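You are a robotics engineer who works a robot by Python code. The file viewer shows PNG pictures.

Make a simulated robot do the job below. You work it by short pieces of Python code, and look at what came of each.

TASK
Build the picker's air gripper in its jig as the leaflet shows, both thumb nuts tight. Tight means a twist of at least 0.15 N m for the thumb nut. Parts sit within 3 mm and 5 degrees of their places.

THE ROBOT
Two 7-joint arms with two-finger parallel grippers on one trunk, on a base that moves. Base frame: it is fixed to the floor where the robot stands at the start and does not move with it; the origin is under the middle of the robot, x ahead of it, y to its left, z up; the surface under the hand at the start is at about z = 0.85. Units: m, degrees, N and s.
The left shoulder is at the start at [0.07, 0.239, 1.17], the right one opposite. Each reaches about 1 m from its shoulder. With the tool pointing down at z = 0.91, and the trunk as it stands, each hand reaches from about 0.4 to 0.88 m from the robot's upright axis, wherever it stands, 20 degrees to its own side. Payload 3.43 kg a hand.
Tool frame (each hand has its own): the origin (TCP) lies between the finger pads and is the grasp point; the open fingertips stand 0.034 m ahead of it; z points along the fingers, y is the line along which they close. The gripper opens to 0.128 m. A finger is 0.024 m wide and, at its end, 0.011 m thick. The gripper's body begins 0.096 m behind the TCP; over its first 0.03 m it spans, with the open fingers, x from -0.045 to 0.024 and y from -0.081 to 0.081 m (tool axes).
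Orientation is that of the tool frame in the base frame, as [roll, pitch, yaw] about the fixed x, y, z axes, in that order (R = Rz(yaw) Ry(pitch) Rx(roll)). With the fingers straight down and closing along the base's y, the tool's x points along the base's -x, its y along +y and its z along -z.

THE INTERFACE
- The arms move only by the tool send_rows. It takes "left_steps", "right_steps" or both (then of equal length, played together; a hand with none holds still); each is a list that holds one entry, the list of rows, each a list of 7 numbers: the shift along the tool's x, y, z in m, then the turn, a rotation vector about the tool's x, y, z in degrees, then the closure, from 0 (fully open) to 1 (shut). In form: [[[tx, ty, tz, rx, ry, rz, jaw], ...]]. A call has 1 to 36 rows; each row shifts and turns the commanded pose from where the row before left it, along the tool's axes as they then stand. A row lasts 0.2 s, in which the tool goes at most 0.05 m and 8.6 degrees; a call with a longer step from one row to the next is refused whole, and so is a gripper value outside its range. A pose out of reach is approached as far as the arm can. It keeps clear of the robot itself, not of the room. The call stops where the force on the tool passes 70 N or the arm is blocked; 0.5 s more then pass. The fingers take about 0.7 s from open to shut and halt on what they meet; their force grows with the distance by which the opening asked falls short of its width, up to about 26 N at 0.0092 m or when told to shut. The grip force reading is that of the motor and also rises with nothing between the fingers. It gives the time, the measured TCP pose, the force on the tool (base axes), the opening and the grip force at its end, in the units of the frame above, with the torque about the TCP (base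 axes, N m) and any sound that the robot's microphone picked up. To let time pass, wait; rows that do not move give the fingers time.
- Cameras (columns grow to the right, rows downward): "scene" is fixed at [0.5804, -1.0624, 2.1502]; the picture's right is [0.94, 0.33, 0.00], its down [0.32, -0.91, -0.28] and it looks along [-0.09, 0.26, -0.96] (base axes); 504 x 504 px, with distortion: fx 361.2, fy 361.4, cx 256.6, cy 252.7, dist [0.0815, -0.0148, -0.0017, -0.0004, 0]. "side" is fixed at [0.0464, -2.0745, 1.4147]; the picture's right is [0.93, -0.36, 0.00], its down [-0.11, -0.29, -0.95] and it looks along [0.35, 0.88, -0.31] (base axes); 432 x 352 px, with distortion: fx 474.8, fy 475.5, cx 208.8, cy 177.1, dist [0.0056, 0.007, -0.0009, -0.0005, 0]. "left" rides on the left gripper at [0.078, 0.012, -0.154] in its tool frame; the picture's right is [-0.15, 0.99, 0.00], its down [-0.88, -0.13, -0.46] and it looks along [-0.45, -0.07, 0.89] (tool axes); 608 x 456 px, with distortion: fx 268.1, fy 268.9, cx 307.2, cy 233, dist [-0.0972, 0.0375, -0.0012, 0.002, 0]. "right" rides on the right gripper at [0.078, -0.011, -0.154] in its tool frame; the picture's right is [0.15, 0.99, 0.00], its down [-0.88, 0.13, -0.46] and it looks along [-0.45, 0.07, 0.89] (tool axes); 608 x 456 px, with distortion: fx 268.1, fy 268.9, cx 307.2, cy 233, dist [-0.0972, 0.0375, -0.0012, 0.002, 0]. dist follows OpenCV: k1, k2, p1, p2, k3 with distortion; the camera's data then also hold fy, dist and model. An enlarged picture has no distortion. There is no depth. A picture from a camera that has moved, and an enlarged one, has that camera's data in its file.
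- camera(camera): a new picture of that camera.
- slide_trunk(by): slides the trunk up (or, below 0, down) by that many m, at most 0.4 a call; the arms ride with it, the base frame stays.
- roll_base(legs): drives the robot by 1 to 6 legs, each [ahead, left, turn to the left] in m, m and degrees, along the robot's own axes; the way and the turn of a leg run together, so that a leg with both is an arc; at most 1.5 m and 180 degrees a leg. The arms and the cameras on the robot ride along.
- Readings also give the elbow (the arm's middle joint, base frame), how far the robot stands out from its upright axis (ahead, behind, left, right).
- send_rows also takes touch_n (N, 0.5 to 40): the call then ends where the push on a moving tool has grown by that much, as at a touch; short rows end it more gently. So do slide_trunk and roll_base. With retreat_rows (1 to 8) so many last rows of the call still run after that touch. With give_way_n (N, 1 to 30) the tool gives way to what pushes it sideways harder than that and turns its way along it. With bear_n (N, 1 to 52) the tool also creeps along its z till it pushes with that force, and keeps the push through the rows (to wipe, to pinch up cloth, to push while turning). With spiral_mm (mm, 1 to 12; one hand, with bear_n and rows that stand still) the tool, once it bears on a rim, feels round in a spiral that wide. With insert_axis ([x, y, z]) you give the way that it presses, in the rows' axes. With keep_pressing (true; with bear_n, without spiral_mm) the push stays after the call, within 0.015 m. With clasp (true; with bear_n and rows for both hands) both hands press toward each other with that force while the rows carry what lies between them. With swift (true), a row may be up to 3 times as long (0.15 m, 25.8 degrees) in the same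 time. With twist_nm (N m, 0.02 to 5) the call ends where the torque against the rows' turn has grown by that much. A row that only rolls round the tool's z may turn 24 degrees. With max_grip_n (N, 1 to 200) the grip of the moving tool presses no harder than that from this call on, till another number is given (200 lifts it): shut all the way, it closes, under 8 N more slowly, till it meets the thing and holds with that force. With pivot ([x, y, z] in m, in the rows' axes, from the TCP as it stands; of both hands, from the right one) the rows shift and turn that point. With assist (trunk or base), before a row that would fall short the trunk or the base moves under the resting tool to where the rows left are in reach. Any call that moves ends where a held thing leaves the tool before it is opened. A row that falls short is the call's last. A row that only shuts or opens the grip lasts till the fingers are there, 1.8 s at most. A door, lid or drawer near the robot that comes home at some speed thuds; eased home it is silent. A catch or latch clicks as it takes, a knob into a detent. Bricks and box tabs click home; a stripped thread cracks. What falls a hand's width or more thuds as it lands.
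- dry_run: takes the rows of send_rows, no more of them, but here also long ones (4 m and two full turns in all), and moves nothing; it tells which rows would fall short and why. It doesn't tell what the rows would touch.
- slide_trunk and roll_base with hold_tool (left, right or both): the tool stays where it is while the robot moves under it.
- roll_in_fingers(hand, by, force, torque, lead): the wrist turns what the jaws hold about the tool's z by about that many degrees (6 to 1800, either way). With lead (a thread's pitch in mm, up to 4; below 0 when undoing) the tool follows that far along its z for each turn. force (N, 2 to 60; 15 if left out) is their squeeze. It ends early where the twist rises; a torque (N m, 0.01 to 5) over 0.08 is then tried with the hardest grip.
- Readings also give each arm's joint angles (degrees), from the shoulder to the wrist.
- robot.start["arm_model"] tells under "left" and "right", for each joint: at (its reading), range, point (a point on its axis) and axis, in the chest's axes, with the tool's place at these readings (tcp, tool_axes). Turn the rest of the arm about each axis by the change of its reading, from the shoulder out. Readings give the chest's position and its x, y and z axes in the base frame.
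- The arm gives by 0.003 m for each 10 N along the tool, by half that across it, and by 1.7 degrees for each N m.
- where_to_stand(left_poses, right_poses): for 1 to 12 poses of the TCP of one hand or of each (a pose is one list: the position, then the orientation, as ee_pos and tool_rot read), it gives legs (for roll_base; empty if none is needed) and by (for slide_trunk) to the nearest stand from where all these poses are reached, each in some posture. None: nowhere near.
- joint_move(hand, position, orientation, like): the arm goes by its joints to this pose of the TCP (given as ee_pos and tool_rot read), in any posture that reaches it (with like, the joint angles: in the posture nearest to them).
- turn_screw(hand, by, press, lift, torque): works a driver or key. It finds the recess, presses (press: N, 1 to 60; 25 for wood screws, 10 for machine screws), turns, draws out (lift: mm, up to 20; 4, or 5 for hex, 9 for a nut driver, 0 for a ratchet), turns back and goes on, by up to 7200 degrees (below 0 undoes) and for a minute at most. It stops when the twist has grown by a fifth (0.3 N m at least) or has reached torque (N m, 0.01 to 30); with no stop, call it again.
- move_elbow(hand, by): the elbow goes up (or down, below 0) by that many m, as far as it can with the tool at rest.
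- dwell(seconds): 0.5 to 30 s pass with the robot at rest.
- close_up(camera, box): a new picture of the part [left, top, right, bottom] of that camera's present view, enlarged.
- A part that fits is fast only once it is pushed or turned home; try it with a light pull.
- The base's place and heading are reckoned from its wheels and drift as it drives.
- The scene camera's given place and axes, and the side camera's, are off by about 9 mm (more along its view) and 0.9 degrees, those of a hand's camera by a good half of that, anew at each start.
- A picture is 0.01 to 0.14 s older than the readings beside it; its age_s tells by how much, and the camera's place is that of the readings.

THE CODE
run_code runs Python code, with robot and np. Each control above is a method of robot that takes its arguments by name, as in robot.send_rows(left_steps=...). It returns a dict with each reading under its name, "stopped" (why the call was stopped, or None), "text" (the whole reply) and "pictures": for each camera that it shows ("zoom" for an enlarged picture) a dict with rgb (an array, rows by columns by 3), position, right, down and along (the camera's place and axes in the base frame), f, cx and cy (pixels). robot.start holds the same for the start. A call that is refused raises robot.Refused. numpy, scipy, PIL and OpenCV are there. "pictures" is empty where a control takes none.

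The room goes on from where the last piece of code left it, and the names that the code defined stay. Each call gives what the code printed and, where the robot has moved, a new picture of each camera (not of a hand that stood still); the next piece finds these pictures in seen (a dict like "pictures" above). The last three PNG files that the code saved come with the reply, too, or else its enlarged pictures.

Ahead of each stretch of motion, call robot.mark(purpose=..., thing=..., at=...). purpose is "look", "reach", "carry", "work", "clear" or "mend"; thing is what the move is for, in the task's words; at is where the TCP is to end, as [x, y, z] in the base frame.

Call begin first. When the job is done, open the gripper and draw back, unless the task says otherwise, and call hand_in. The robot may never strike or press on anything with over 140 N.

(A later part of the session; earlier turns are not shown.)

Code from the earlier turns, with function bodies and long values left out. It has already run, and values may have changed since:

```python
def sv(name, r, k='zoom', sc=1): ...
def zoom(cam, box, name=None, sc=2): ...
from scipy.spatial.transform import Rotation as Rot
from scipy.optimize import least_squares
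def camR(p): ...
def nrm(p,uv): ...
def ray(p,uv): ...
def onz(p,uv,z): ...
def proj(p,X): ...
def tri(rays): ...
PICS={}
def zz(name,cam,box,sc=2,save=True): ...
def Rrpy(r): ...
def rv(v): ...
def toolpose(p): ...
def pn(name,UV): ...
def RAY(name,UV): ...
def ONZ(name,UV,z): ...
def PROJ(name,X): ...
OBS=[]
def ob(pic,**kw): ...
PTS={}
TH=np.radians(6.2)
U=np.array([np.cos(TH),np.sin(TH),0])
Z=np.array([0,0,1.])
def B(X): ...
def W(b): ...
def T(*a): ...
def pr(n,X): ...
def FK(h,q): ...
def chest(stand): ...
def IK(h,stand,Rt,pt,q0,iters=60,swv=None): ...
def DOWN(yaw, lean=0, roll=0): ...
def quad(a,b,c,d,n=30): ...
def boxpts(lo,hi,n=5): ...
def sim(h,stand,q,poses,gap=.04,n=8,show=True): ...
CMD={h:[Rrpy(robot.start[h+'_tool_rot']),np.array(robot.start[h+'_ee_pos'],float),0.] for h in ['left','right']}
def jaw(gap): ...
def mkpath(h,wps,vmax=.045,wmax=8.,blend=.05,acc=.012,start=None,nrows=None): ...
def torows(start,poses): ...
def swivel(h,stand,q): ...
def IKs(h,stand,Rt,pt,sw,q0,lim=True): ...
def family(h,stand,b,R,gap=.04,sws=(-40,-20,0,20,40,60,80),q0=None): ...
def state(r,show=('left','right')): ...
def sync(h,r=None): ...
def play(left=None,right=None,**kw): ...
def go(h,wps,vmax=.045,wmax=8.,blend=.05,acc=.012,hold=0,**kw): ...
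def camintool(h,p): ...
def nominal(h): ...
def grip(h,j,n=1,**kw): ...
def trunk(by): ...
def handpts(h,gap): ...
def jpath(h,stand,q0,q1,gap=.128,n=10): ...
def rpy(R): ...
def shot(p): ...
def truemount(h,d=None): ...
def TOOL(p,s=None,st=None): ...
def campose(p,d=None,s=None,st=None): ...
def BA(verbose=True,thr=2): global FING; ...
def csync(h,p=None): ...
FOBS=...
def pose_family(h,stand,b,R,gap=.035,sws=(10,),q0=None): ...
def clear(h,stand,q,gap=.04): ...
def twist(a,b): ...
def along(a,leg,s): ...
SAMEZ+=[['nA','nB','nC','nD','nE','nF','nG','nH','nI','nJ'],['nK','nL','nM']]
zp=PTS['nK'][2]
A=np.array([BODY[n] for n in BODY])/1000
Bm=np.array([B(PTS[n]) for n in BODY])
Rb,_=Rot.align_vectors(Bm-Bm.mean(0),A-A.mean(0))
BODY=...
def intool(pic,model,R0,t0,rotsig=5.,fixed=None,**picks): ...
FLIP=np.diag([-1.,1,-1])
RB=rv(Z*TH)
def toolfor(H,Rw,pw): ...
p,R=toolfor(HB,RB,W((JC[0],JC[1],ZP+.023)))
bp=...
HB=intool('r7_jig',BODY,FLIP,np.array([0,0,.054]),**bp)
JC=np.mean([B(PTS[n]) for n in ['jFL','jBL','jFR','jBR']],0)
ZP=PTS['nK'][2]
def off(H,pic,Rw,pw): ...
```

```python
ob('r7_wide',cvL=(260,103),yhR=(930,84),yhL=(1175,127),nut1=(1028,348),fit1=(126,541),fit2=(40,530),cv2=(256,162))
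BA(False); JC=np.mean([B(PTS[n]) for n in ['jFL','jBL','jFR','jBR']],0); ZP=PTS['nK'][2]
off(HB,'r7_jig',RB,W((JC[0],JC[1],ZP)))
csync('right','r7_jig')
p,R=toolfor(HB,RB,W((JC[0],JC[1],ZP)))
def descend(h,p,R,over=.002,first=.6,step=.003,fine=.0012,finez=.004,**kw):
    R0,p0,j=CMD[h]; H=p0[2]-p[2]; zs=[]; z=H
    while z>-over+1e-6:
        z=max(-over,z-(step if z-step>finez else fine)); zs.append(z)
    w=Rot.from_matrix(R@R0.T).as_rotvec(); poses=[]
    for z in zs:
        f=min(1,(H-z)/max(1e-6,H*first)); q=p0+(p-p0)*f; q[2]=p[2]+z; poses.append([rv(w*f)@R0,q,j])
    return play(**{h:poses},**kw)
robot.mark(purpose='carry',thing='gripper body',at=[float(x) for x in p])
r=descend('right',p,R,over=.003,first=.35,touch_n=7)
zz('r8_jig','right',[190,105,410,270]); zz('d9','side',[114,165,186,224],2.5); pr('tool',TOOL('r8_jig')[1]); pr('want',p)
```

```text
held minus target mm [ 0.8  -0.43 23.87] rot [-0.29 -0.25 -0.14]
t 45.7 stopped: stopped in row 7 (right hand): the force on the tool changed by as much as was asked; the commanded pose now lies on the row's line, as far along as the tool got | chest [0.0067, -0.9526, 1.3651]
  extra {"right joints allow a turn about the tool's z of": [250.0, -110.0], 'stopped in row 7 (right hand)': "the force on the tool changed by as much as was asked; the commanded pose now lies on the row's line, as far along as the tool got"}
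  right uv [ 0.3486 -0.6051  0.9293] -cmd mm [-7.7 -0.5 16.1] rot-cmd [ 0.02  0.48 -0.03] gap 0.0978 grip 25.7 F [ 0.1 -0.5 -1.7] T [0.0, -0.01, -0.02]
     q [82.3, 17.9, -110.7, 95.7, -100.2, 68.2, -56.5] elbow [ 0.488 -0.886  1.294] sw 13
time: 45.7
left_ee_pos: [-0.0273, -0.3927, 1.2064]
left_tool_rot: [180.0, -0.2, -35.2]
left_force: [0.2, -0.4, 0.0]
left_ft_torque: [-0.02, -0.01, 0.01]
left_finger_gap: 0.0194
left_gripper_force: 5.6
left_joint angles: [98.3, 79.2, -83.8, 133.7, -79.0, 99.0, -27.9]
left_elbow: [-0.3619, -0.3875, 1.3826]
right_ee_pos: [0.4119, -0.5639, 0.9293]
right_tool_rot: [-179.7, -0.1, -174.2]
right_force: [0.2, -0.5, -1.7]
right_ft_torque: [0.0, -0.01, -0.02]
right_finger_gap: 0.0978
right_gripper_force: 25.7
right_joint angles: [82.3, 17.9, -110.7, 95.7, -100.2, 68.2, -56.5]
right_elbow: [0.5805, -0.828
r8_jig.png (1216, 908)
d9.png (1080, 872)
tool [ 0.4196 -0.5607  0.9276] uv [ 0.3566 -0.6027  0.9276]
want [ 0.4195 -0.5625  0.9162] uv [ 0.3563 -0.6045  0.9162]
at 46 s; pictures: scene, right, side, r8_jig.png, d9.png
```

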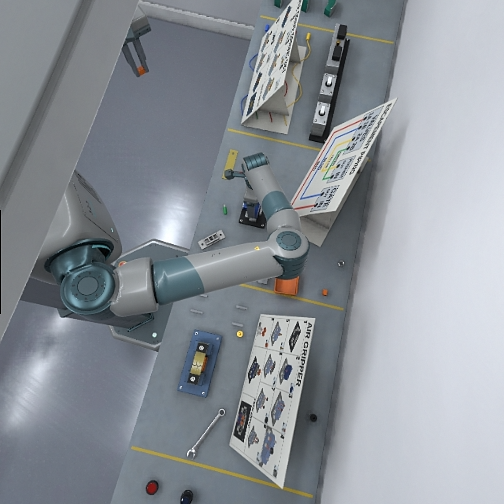

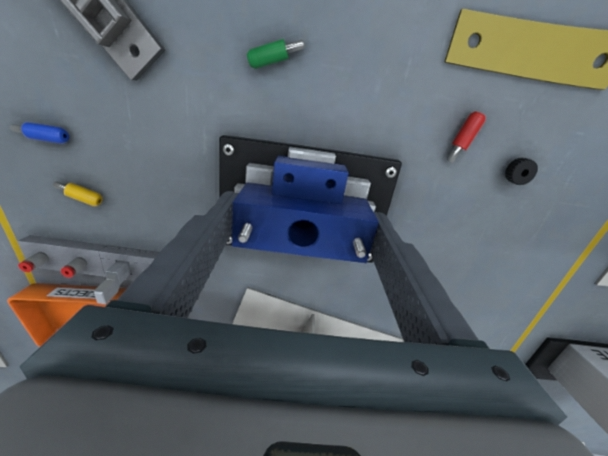

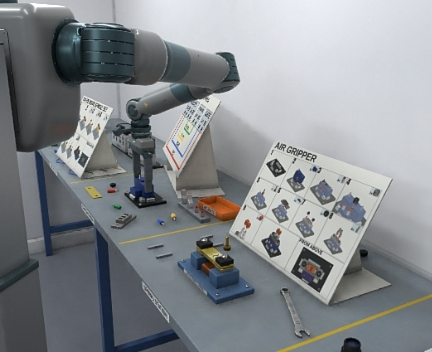

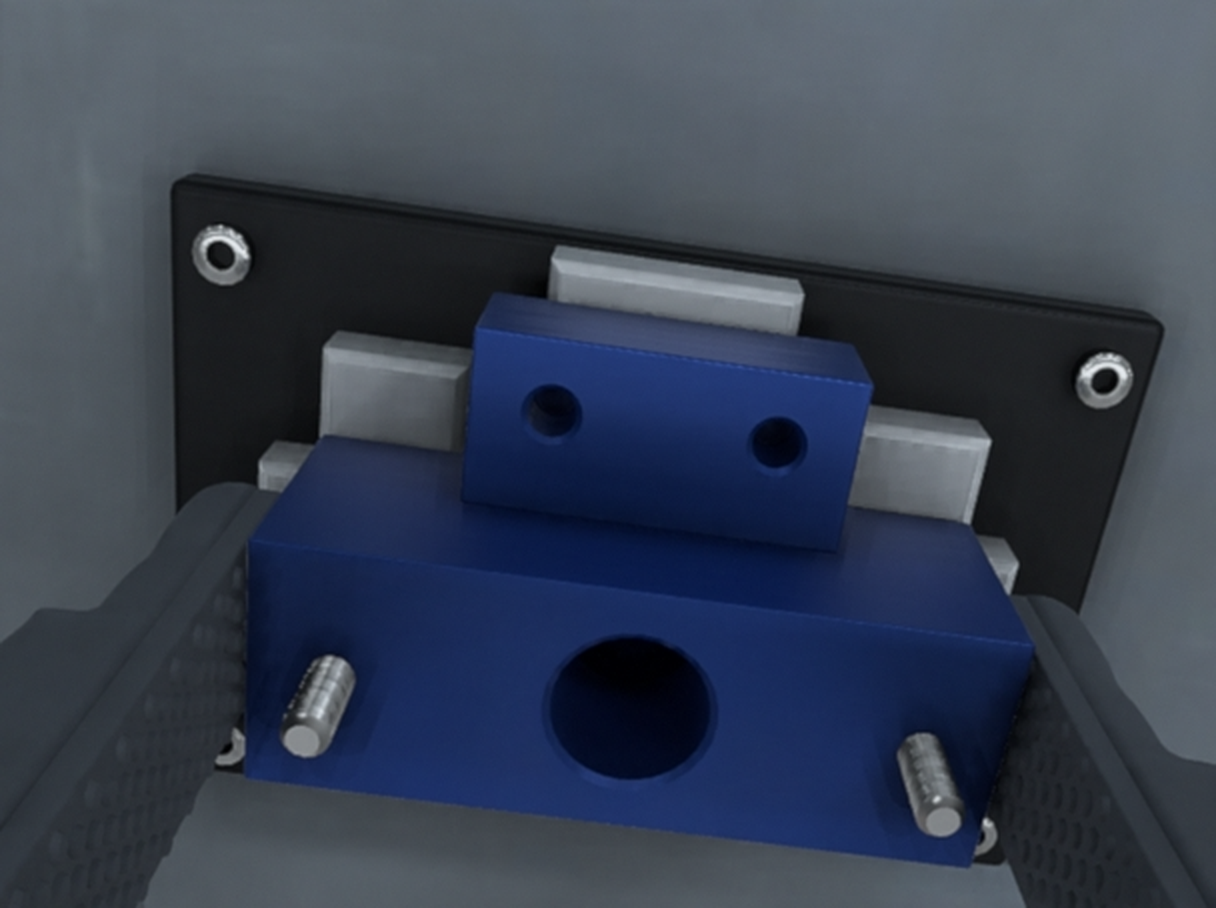

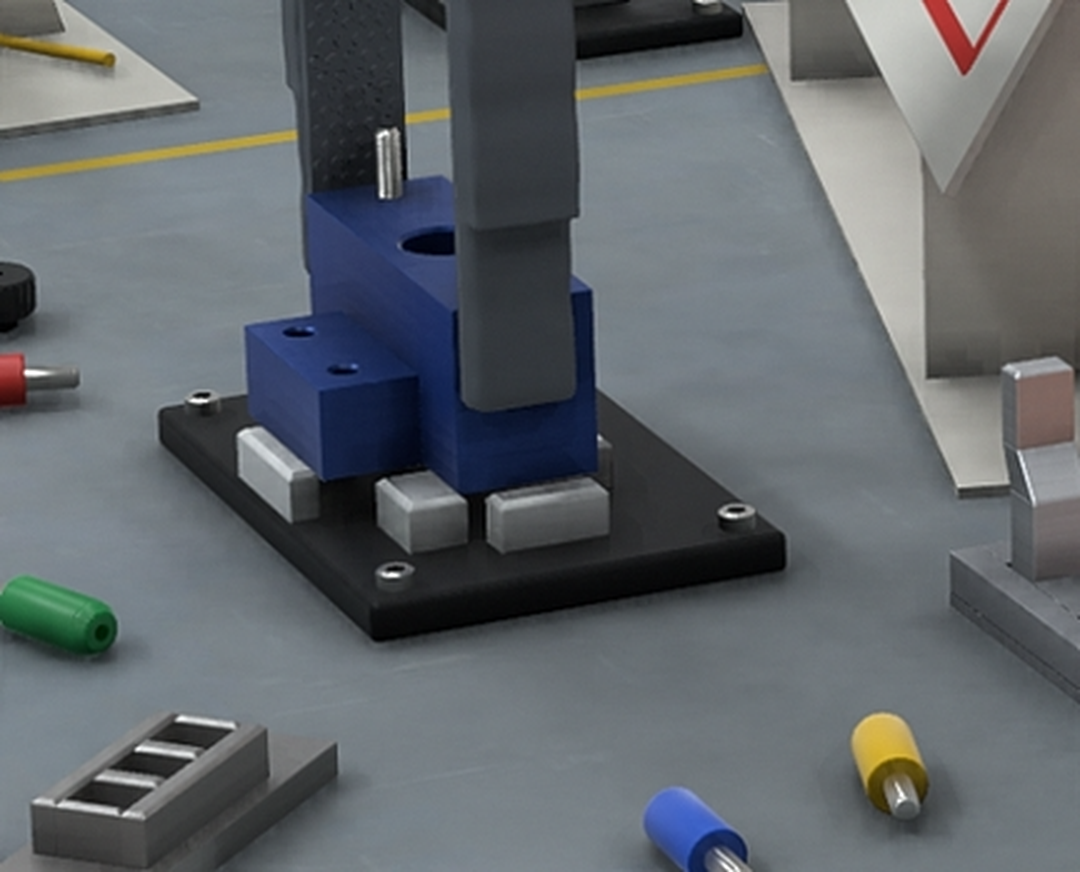

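```python
ob('r8_jig',jFR=(221,255),jFL=(1105,380),nM=(339,331),nL=(275,441),nD=(971,523))
ob('r8_jig',**{k+'_8':v for k,v in bp.items()})
ob('d9',jFL=(201,398),jFR=(394,570),jBR=(737,511),hL_8=(298,332),hR_8=(343,368),bTFL_8=(308,194),bTBR_8=(592,289),bPL_8=(245,325),bPR_8=(320,389),bPBR_8=(323,479),bTFR_8=(455,311))
zz('r8_wide','right',[20,0,608,300])
BA(False); JC=np.mean([B(PTS[n]) for n in ['jFL','jBL','jFR','jBR']],0); ZP=PTS['nK'][2]
off(HB,'r8_jig',RB,W((JC[0],JC[1],ZP)))
for k in ['hL','hR','bTFL','bTBR','bPL','bPR','bPBR','bTFR']: print(k,((B(PTS[k+'_8'])-[JC[0],JC[1],ZP])*1000-BODY[k]).round(1))
for n in 'ABCDEFGHIJKLM': print(n,((B(PTS['n'+n])-[JC[0],JC[1],ZP])*1000).round(1))
for n in ['jFL','jBL','jFR','jBR']: print(n,((B(PTS[n])-[JC[0],JC[1],ZP])*1000).round(1))
```

```text
r8_wide.png (1216, 908)
held minus target mm [-1.72 -0.01 11.58] rot [-0.03  0.42 -0.19]
hL [-1.5  0.3 12.2]
hR [-1.8  0.1 12.5]
bTFL [-1.2 -0.2 12.1]
bTBR [-2.  -0.  11.9]
bPL [-1.5 -0.  12.2]
bPR [-1.7  0.1 12.2]
bPBR [-1.8  0.3 11.8]
bTFR [-1.3  0.1 11.7]
A [-17.1 -49.5   9.7]
B [-17.1 -28.6   9.7]
C [-17.3  28.5   9.7]
D [-17.4  49.6   9.6]
E [-41.1 -18.2   9.3]
F [-41.1  18.    9.7]
G [ 13.4 -49.2   9.7]
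H [13.2 49.6  9.7]
I [13.  58.7  9.7]
J [ 13.2 -58.5   9.9]
K [ 17.6 -29.8   0. ]
L [-12.7 -58.6  -0.3]
M [-31.  -49.4  -0.3]
jFL [-41.   65.9   3. ]
jBL [40.8 65.9  2.8]
jFR [-40.8 -66.    3.1]
jBR [ 40.9 -65.8   2.8]
at 46 s; pictures: r8_wide.png
```

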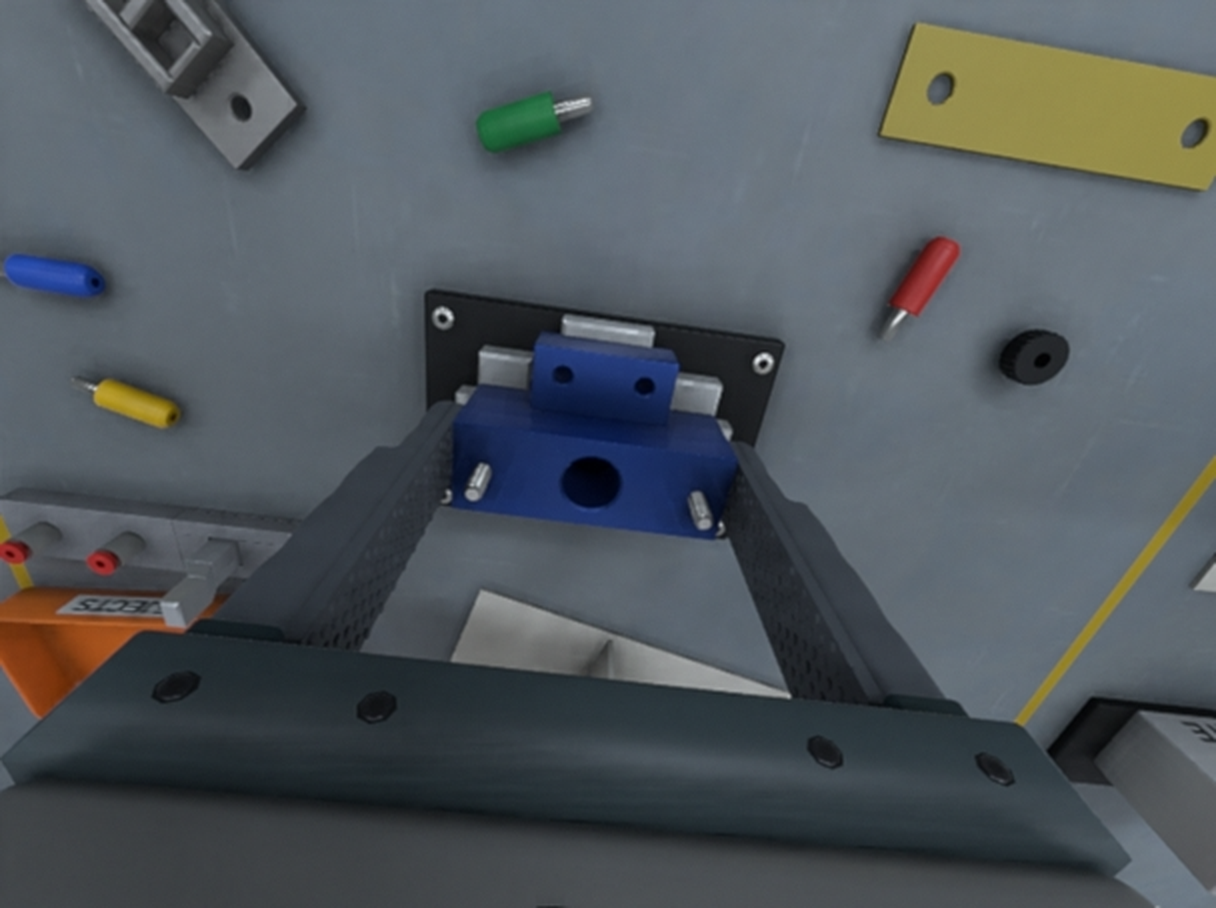

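```python
csync('right','r8_jig')
def relrows(h,d,n,still=0,rot=None):
    R,p,j=CMD[h]; w=np.zeros(3) if rot is None else np.radians(rot)
    return [[rv(w*(i+1)/n)@R,p+d*(i+1)/n,j] for i in range(n)]+[[rv(w)@R,p+d,j]]*still
r=play(right=relrows('right',U*.0017,3,9),bear_n=6)
print([ (k,v) for k,v in r.items() if 'mean' in k])
zz('r9_jig','right',[190,105,410,270]); zz('d10','side',[114,165,186,224],2.5); pr('tool',TOOL('r9_jig')[1]); pr('want',p)
```

```text
t 48.6 stopped: None | chest [0.0067, -0.9526, 1.3652]
  extra {"right joints allow a turn about the tool's z of": [260.0, -110.0]}
  right uv [ 0.3491 -0.6048  0.9175] -cmd mm [ -7.6  -0.3 -10.3] rot-cmd [ 0.25 -0.34  0.46] gap 0.0978 grip 26.6 F [ 1.7  0.5 -5. ] T [0.03, -0.03, -0.06]
     q [81.5, 17.8, -111.2, 95.2, -101.4, 67.5, -56.7] elbow [ 0.49  -0.887  1.288] sw 13
[('left_mean force', [-0.09, 0.02, -0.05]), ('right_mean force', [-0.48, 0.35, -1.77])]
r9_jig.png (1216, 908)
d10.png (1080, 872)
tool [ 0.4193 -0.5634  0.9169] uv [ 0.356  -0.6054  0.9169]
want [ 0.4195 -0.5625  0.9162] uv [ 0.3563 -0.6045  0.9162]
at 49 s; pictures: scene, right, side, r9_jig.png, d10.png
```

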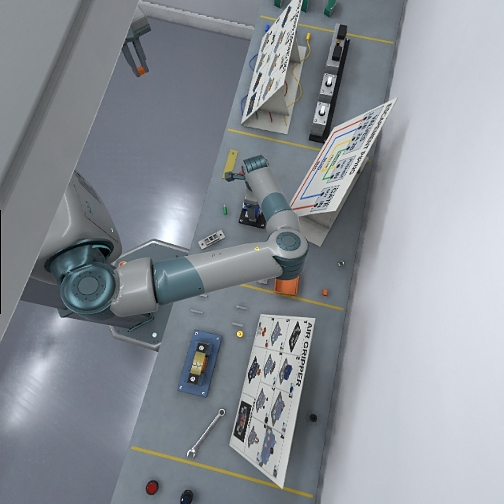

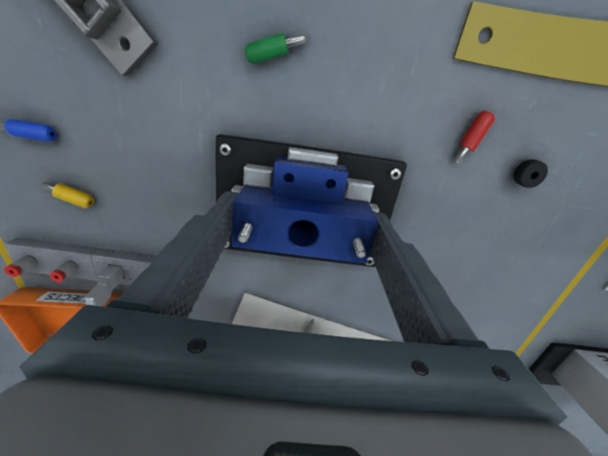

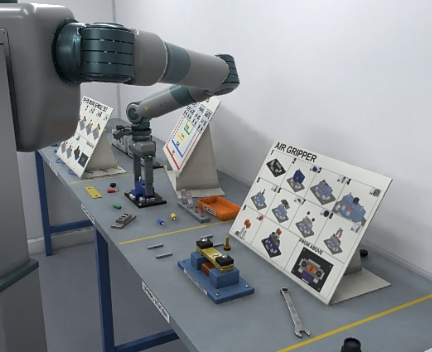

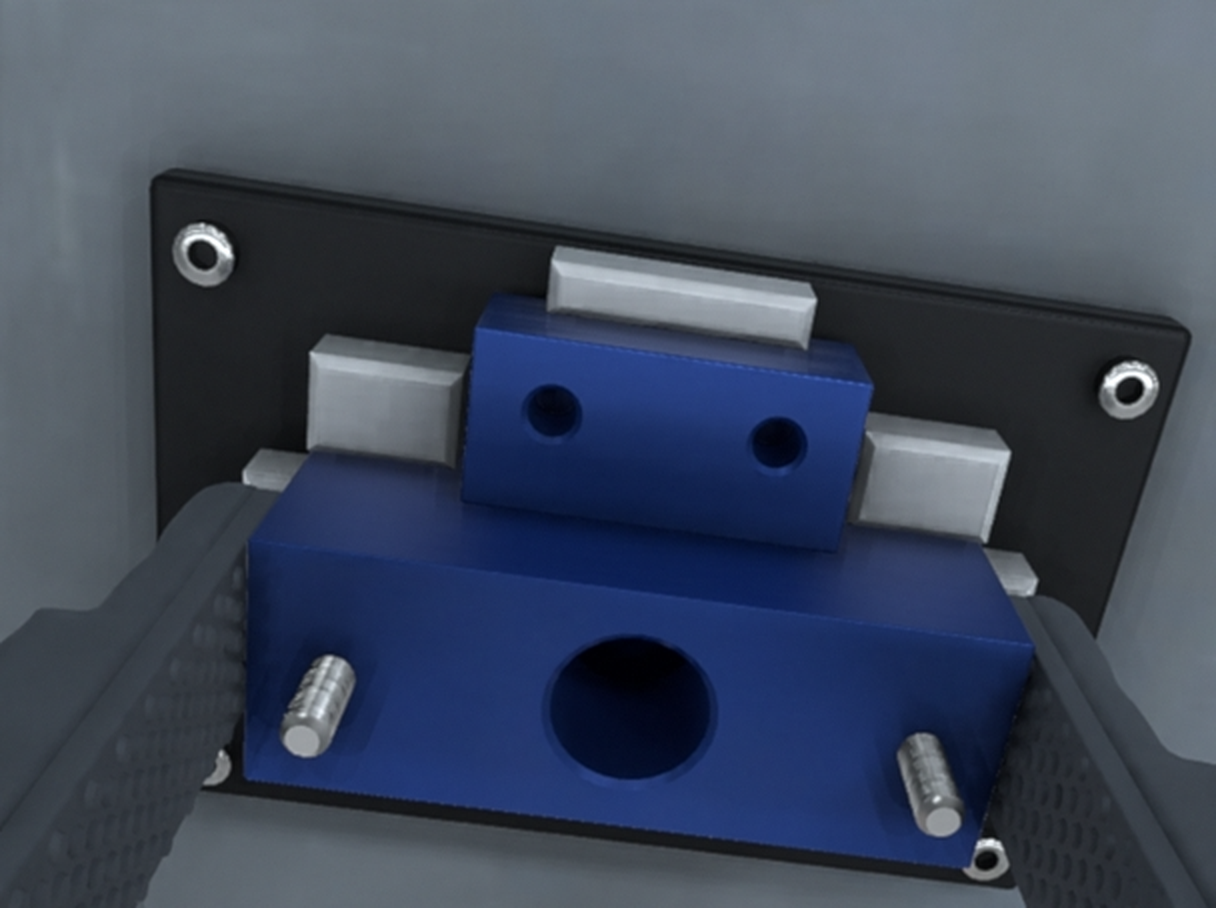

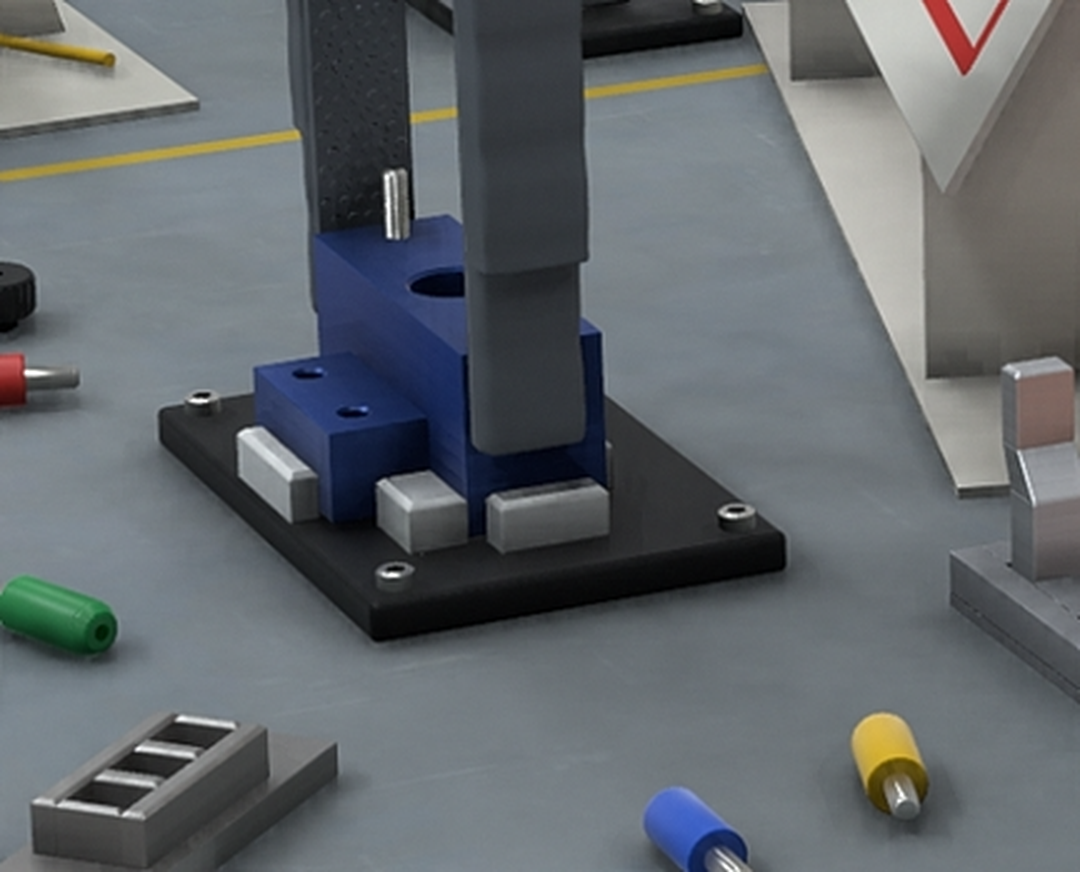

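```python
ob('r9_jig',jFR=(203,254),jFL=(1129,389),jBL=(987,859),nM=(327,335),nA=(306,449),nD=(988,542),nE=(546,312),nF=(807,349))
BA(False); JC=np.mean([B(PTS[n]) for n in ['jFL','jBL','jFR','jBR']],0); ZP=PTS['nK'][2]
off(HB,'r9_jig',RB,W((JC[0],JC[1],ZP)))
csync('right','r9_jig'); R,p,_=CMD['right']
robot.mark(purpose='clear',thing='gripper body',at=[float(x) for x in p+Z*.06])
play(right=[[R,p-Z*.001,1.],[R,p-Z*.001,jaw(.104)],[R,p-Z*.001,jaw(.112)]])
f1=PTS['fit1']-U*.002; hv=f1+Z*(.034+.012)
robot.mark(purpose='reach',thing='air fitting',at=[float(x) for x in f1+Z*.019])
r=go('right',[(p+Z*.07,DOWN(0),jaw(.112)),(W((.385,-.74,.99)),None,jaw(.05)),(hv+Z*.055,None,jaw(.026)),(hv,)],acc=.007,blend=.04,hold=2)
zz('r10_fit','right',[240,150,360,240]); zz('r10_wide','right',[200,0,608,306]); zz('d11','side',[114,165,186,224],2.5); pr('tool',TOOL('r10_fit')[1]); pr('want',hv)
```

```text
held minus target mm [-0.08 -0.16  1.18] rot [0.23 0.13 0.12]
t 49.8 stopped: None | chest [0.0062, -0.9534, 1.3651]
  extra {"right joints allow a turn about the tool's z of": [260.0, -110.0]}
  right uv [ 0.3497 -0.606   0.9154] -cmd mm [-6.7 -1.  -0.9] rot-cmd [-0.12 -0.05  0.15] gap 0.1119 grip 0.0 F [ 1.  -0.4  0.4] T [0.02, 0.0, -0.02]
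     q [81.3, 17.7, -111.2, 94.8, -101.4, 67.5, -56.9] elbow [ 0.485 -0.886  1.293] sw 13
t 53.2 stopped: None | chest [0.007, -0.9534, 1.3625]
  extra {"right joints allow a turn about the tool's z of": [240.0, -110.0]}
  right uv [ 0.4415 -0.8251  0.9264] -cmd mm [-5.9 -1.  -0.6] rot-cmd [-0.3  0.4 -0.1] gap 0.0254 grip 0.1 F [-0.9 -0.5 -0.3] T [0.0, 0.0, 0.0]
     q [84.1, 49.2, -116.6, 117.1, -108.7, 64.7, -65.1] elbow [ 0.539 -1.114  1.318] sw 19
r10_fit.png (1216, 908)
r10_wide.png (1216, 908)
d11.png (1080, 872)
tool [ 0.5349 -0.7732  0.9244] uv [ 0.4482 -0.8264  0.9244]
want [ 0.5338 -0.771   0.927 ] uv [ 0.4474 -0.8241  0.927 ]
at 53 s; pictures: scene, right, side, r10_fit.png, r10_wide.png, d11.png
```

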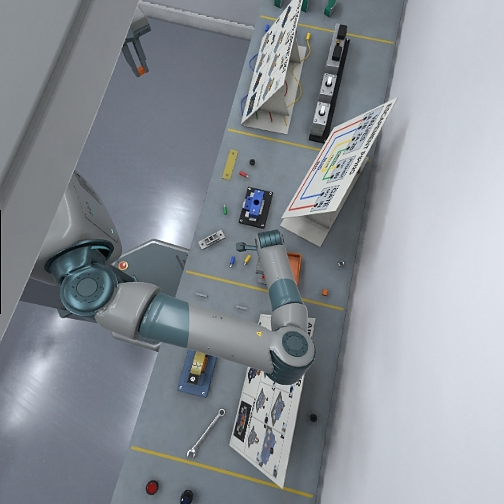

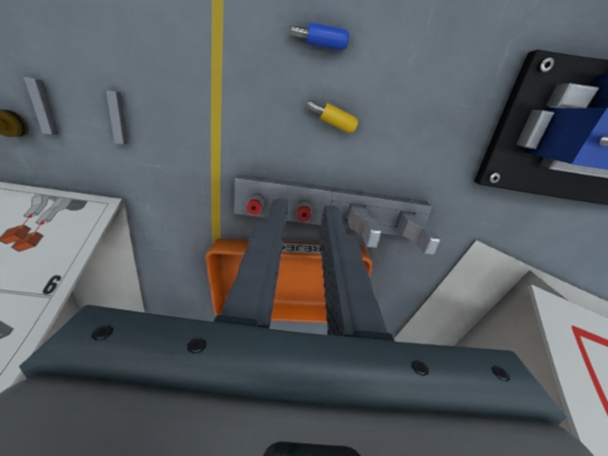

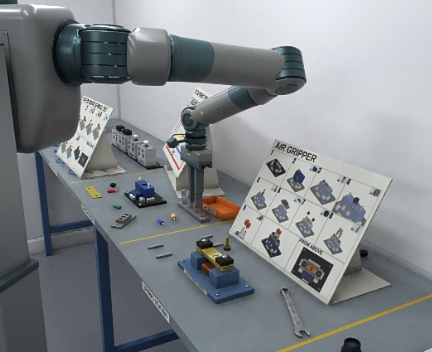

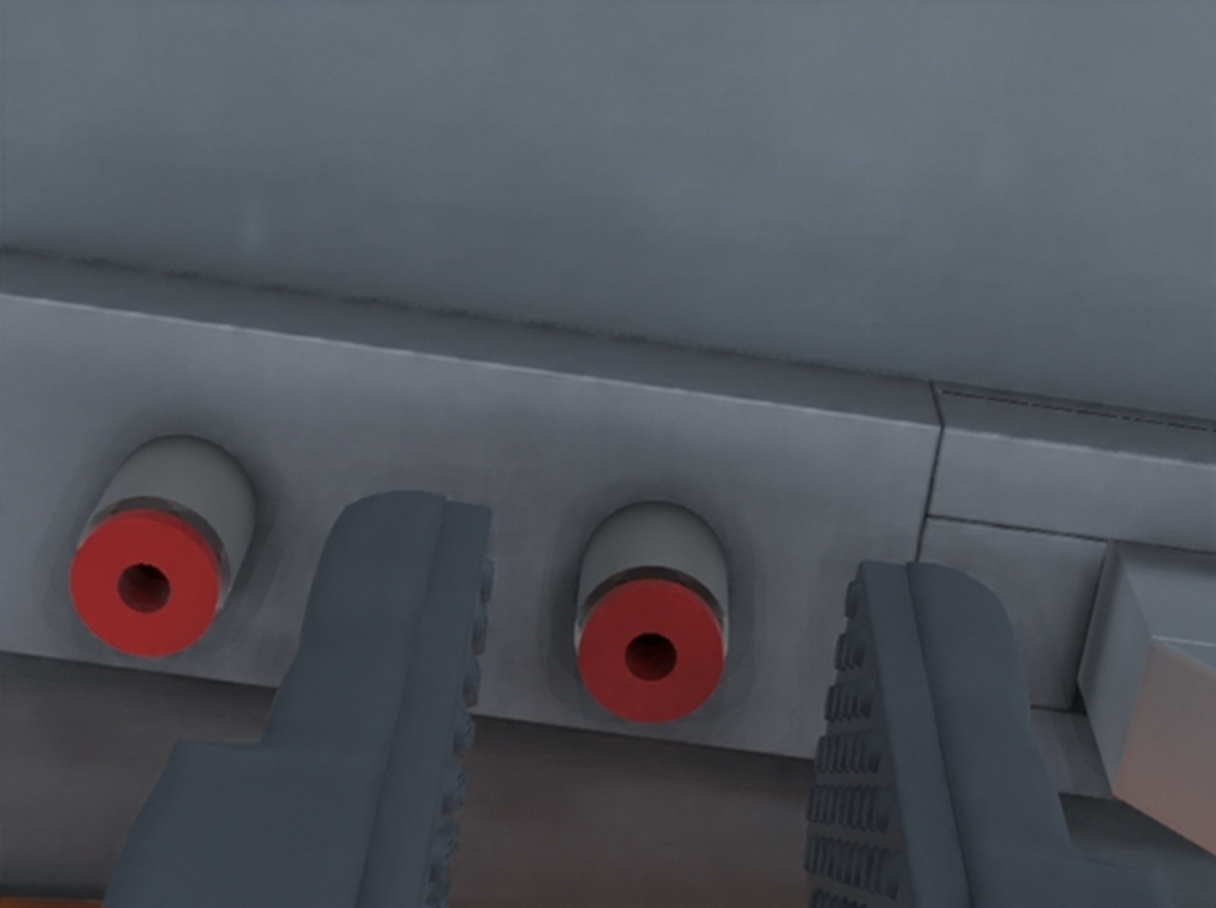

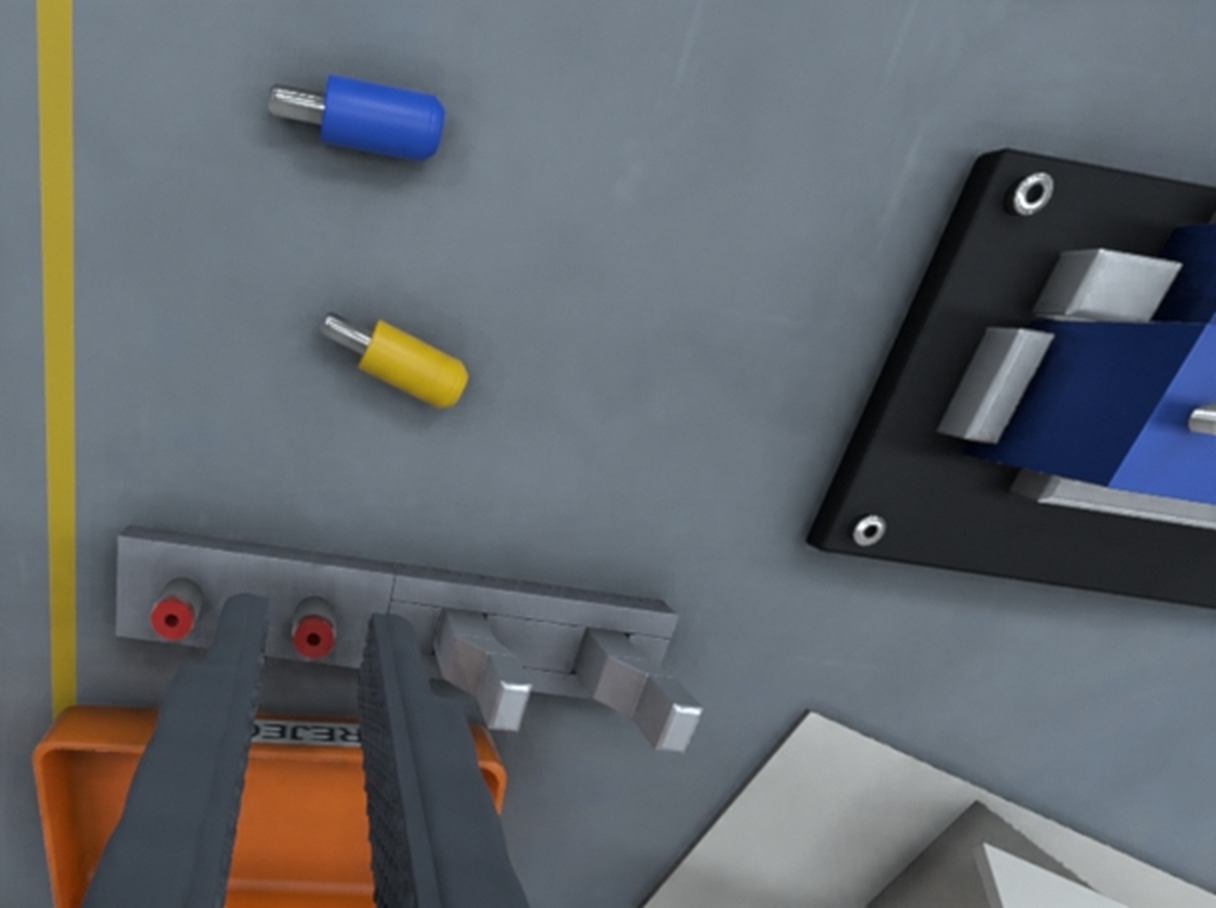

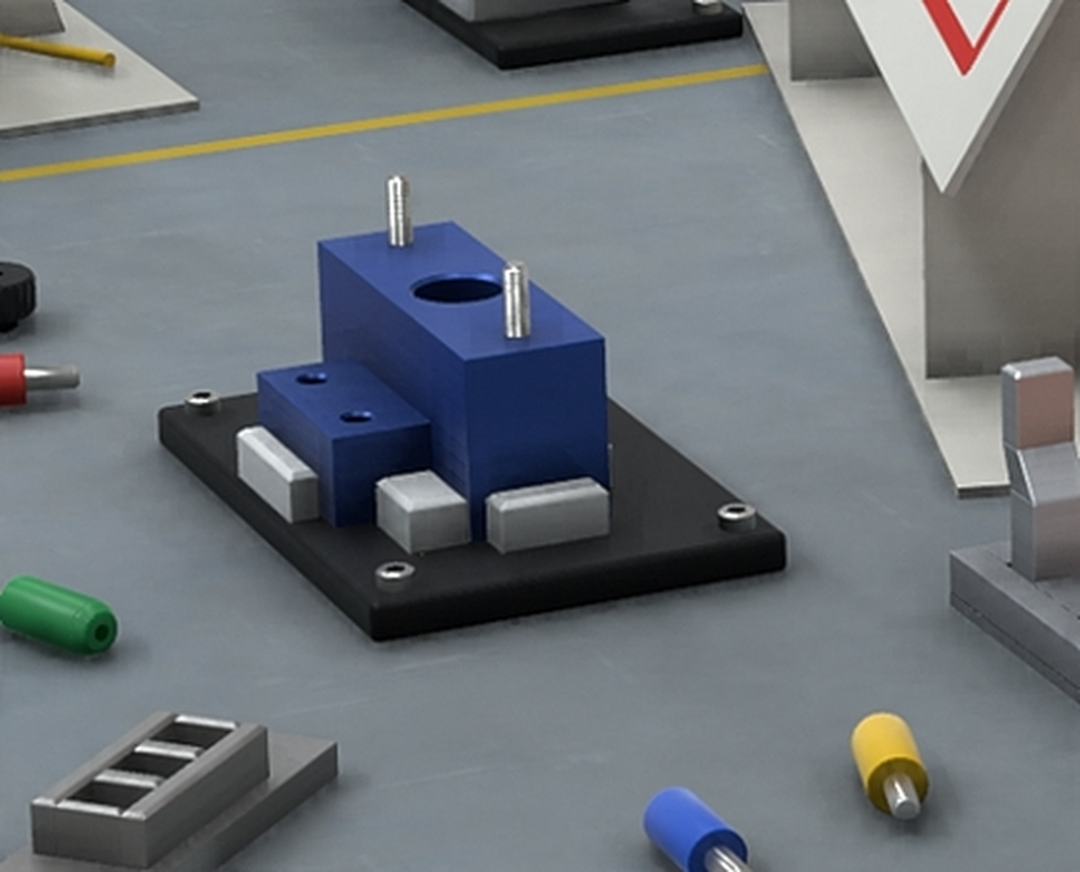

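```python
ob('r10_fit',fit1=(651,655),fit2=(143,586))
ob('r10_wide',jFR=(1033,192),jBR=(870,530),rk1=(118,534),rk3=(678,613),jw2=(511,705),jw1=(680,728),nM=(1061,252),nL=(987,328),nJ=(997,443),B_bTBR=(1111,484))
ob('d11',jFL=(201,398),jFR=(394,570),jBR=(737,511),B_stL=(398,177),B_stR=(515,265),B_bore=(457,289),B_hL=(312,378),B_hR=(356,416),B_bTFL=(317,242),B_bTBL=(453,222),B_bTFR=(466,360),B_bTBR=(605,337),B_bPL=(257,372),B_bPR=(333,437))
FOBS+=[('r10_fit',1,-1,.0254,(491,506)),('r10_fit',1,1,.0254,(861,561))]
SAMEZ+=[['B_stL','B_stR'],['B_hL','B_hR','B_bPL','B_bPR'],['B_bore','B_bTFL','B_bTBL','B_bTFR','B_bTBR']]
BA()
def rel(pic,X,name=''):
    Rt,pt=TOOL(pic); print(name,'minus tool, uv mm',(B(X-pt)*1000).round(2),'tool tilt',B(np.degrees(Rot.from_matrix(Rt@DOWN(0).T).as_rotvec())).round(2))
rel('r10_fit',PTS['fit1'])
csync('right','r10_fit')
g=PTS['fit1']-U*.002+Z*.0195
r=descend('right',g,CMD['right'][0],over=0,first=.4,step=.006,fine=.002)
zz('r11_fit','right',[240,165,360,255]); zz('r11_wide','right',[200,0,608,306]); pr('tool',TOOL('r11_fit')[1]); pr('want',g)
```

```text
scene [ 7.3  6.9 11.9] [-0.96  0.58 -0.58] sd [2.5 2.3 2.4] [0.09 0.1  0.07]
side [10.8  0.6  1.5] [0.7  0.3  0.21] sd [2.7 1.5 3.5] [0.05 0.07 0.1 ]
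left [ 7.5  2.1 -5.8] [-0.   -0.31  0.  ] sd [0.5 0.6 0.6] [0.15 0.13 0.08]
right [ 2.  -4.6  1.7] [-0.32  0.05 -0.11] sd [0.3 0.4 0.5] [0.1  0.08 0.06]
fing [0.0118 0.0009 0.034 ] rms 0.85 it 4 stands {1: array([ 5.38,  1.2 , -0.17])}
  big d7_jig nE [ 0.3 -3.8]
  big l3_full bTFL [-2.  -1.6]
  big l_val stL [0.9 2.3]
  big r10_wide nJ [-19.8  -3.5]
  big r8_jig nD [-0.4  2.2]
  big s4 qB [ 0.1 -2.2]
fing res [ 0.2  0.4 -0.4  0.8  0.1 -0.   0.4  0.9  0.3  0.8  0.3 -1.2 -0.8  0.3 -0.3  0.3  0.6 -0.1 -0.2 -0.2 -1.  -0.6  0.9 -0.2 -0.  -0.3  0.5 -0.   0.4
  0.2 -0.4 -0.4 -0.2 -0.7 -0.2 -0.2  0.2  0.6 -0.3 -0.4  0.4 -0.2  0.4  0.4  0.3 -0.1  0.4 -0.1]
 minus tool, uv mm [  1.98  -0.17 -44.01] tool tilt [-0.25  0.45 -0.29]
t 54.9 stopped: None | chest [0.0068, -0.9543, 1.3643]
  extra {"right joints allow a turn about the tool's z of": [250.0, -110.0]}
  right uv [ 0.4405 -0.8265  0.903 ] -cmd mm [-6.9 -1.6  2.7] rot-cmd [-0.05 -0.05  0.19] gap 0.0254 grip 0.1 F [-0.5  0.7  0.4] T [-0.03, 0.04, 0.0]
     q [82.1, 48.2, -117.8, 115.1, -110.7, 62.5, -64.7] elbow [ 0.539 -1.105  1.307] sw 20
r11_fit.png (1216, 908)
r11_wide.png (1216, 908)
tool [ 0.5337 -0.7732  0.9035] uv [ 0.4471 -0.8263  0.9035]
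want [ 0.5339 -0.7718  0.9003] uv [ 0.4474 -0.8249  0.9003]
at 55 s; pictures: scene, right, side, r11_fit.png, r11_wide.png
```

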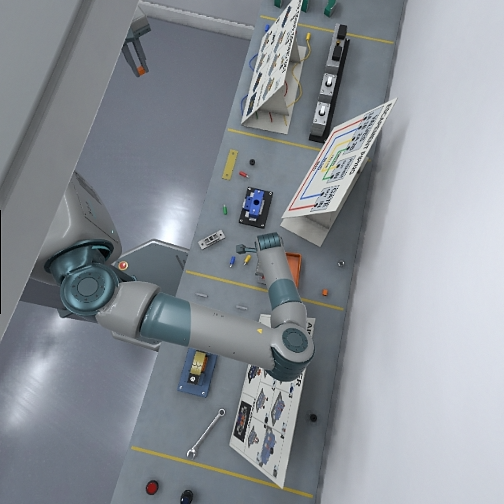

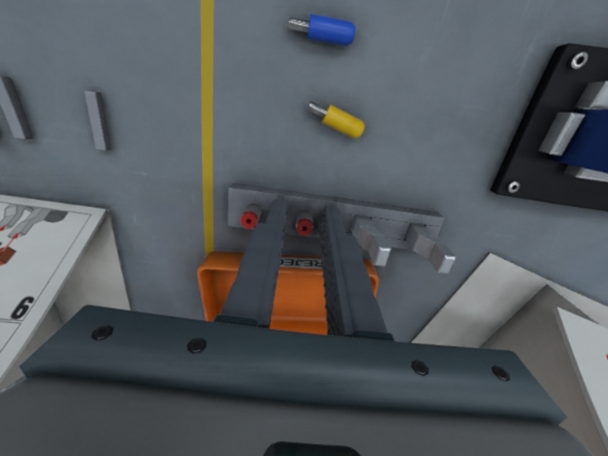

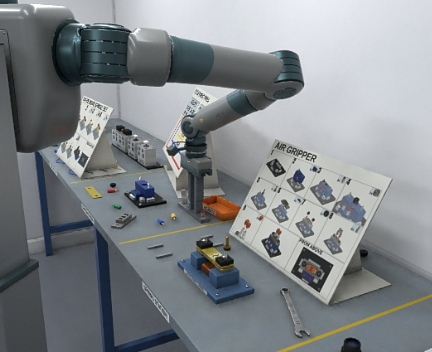

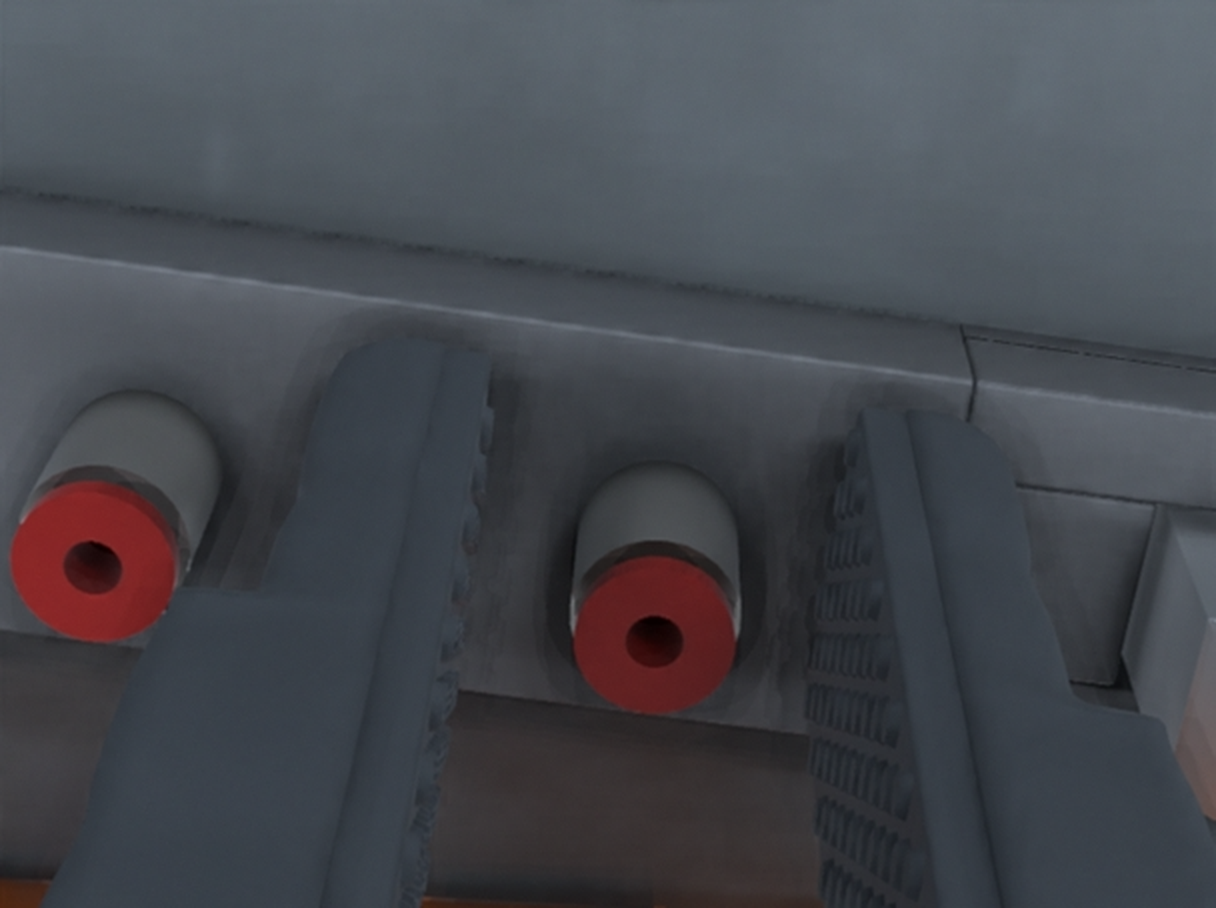

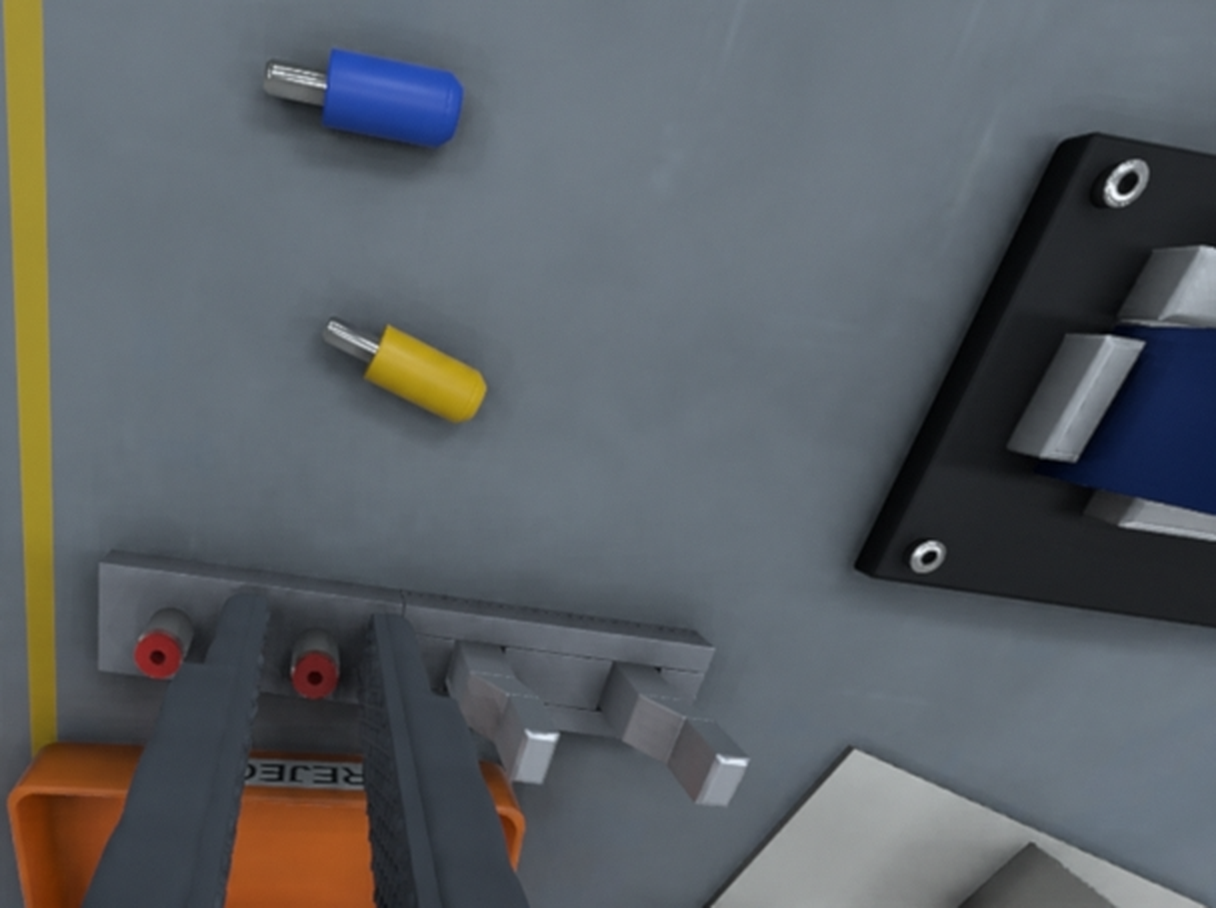

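```python
OBS[:]=[o for o in OBS if not((o[0],o[1]) in[('r10_wide','nJ'),('d7_jig','nE')])]
ob('r11_fit',fit1=(654,641),fit2=(92,567))
ob('r11_wide',jFR=(1126,183),jBR=(927,556),rk1=(99,562),rk3=(714,647),jw2=(534,758),jw1=(721,780),nL=(1065,335))
BA(False); rel('r11_fit',PTS['fit1'])
Rt,pt=TOOL('r11_fit'); e=B(PTS['fit1']-pt)
if abs(e[1])<.001:
    r=grip('right',1.,max_grip_n=7)
    zz('r12_fit','right',[240,165,360,255])
```

```text
minus tool, uv mm [  3.13   0.55 -21.49] tool tilt [-0.18  0.3  -0.3 ]
t 56.2 stopped: None | chest [0.0068, -0.9545, 1.3643]
  extra {"right joints allow a turn about the tool's z of": [250.0, -110.0]}
  right uv [ 0.4408 -0.8266  0.903 ] -cmd mm [-6.6 -1.7  2.7] rot-cmd [ 0.05 -0.25  0.19] gap 0.0115 grip 9.6 F [ 0.3 -0.6  1. ] T [0.0, -0.03, 0.02]
     q [82.0, 48.2, -117.8, 115.2, -111.0, 62.5, -64.5] elbow [ 0.538 -1.107  1.302] sw 20
r12_fit.png (1216, 908)
at 56 s; pictures: scene, right, side, r12_fit.png
```

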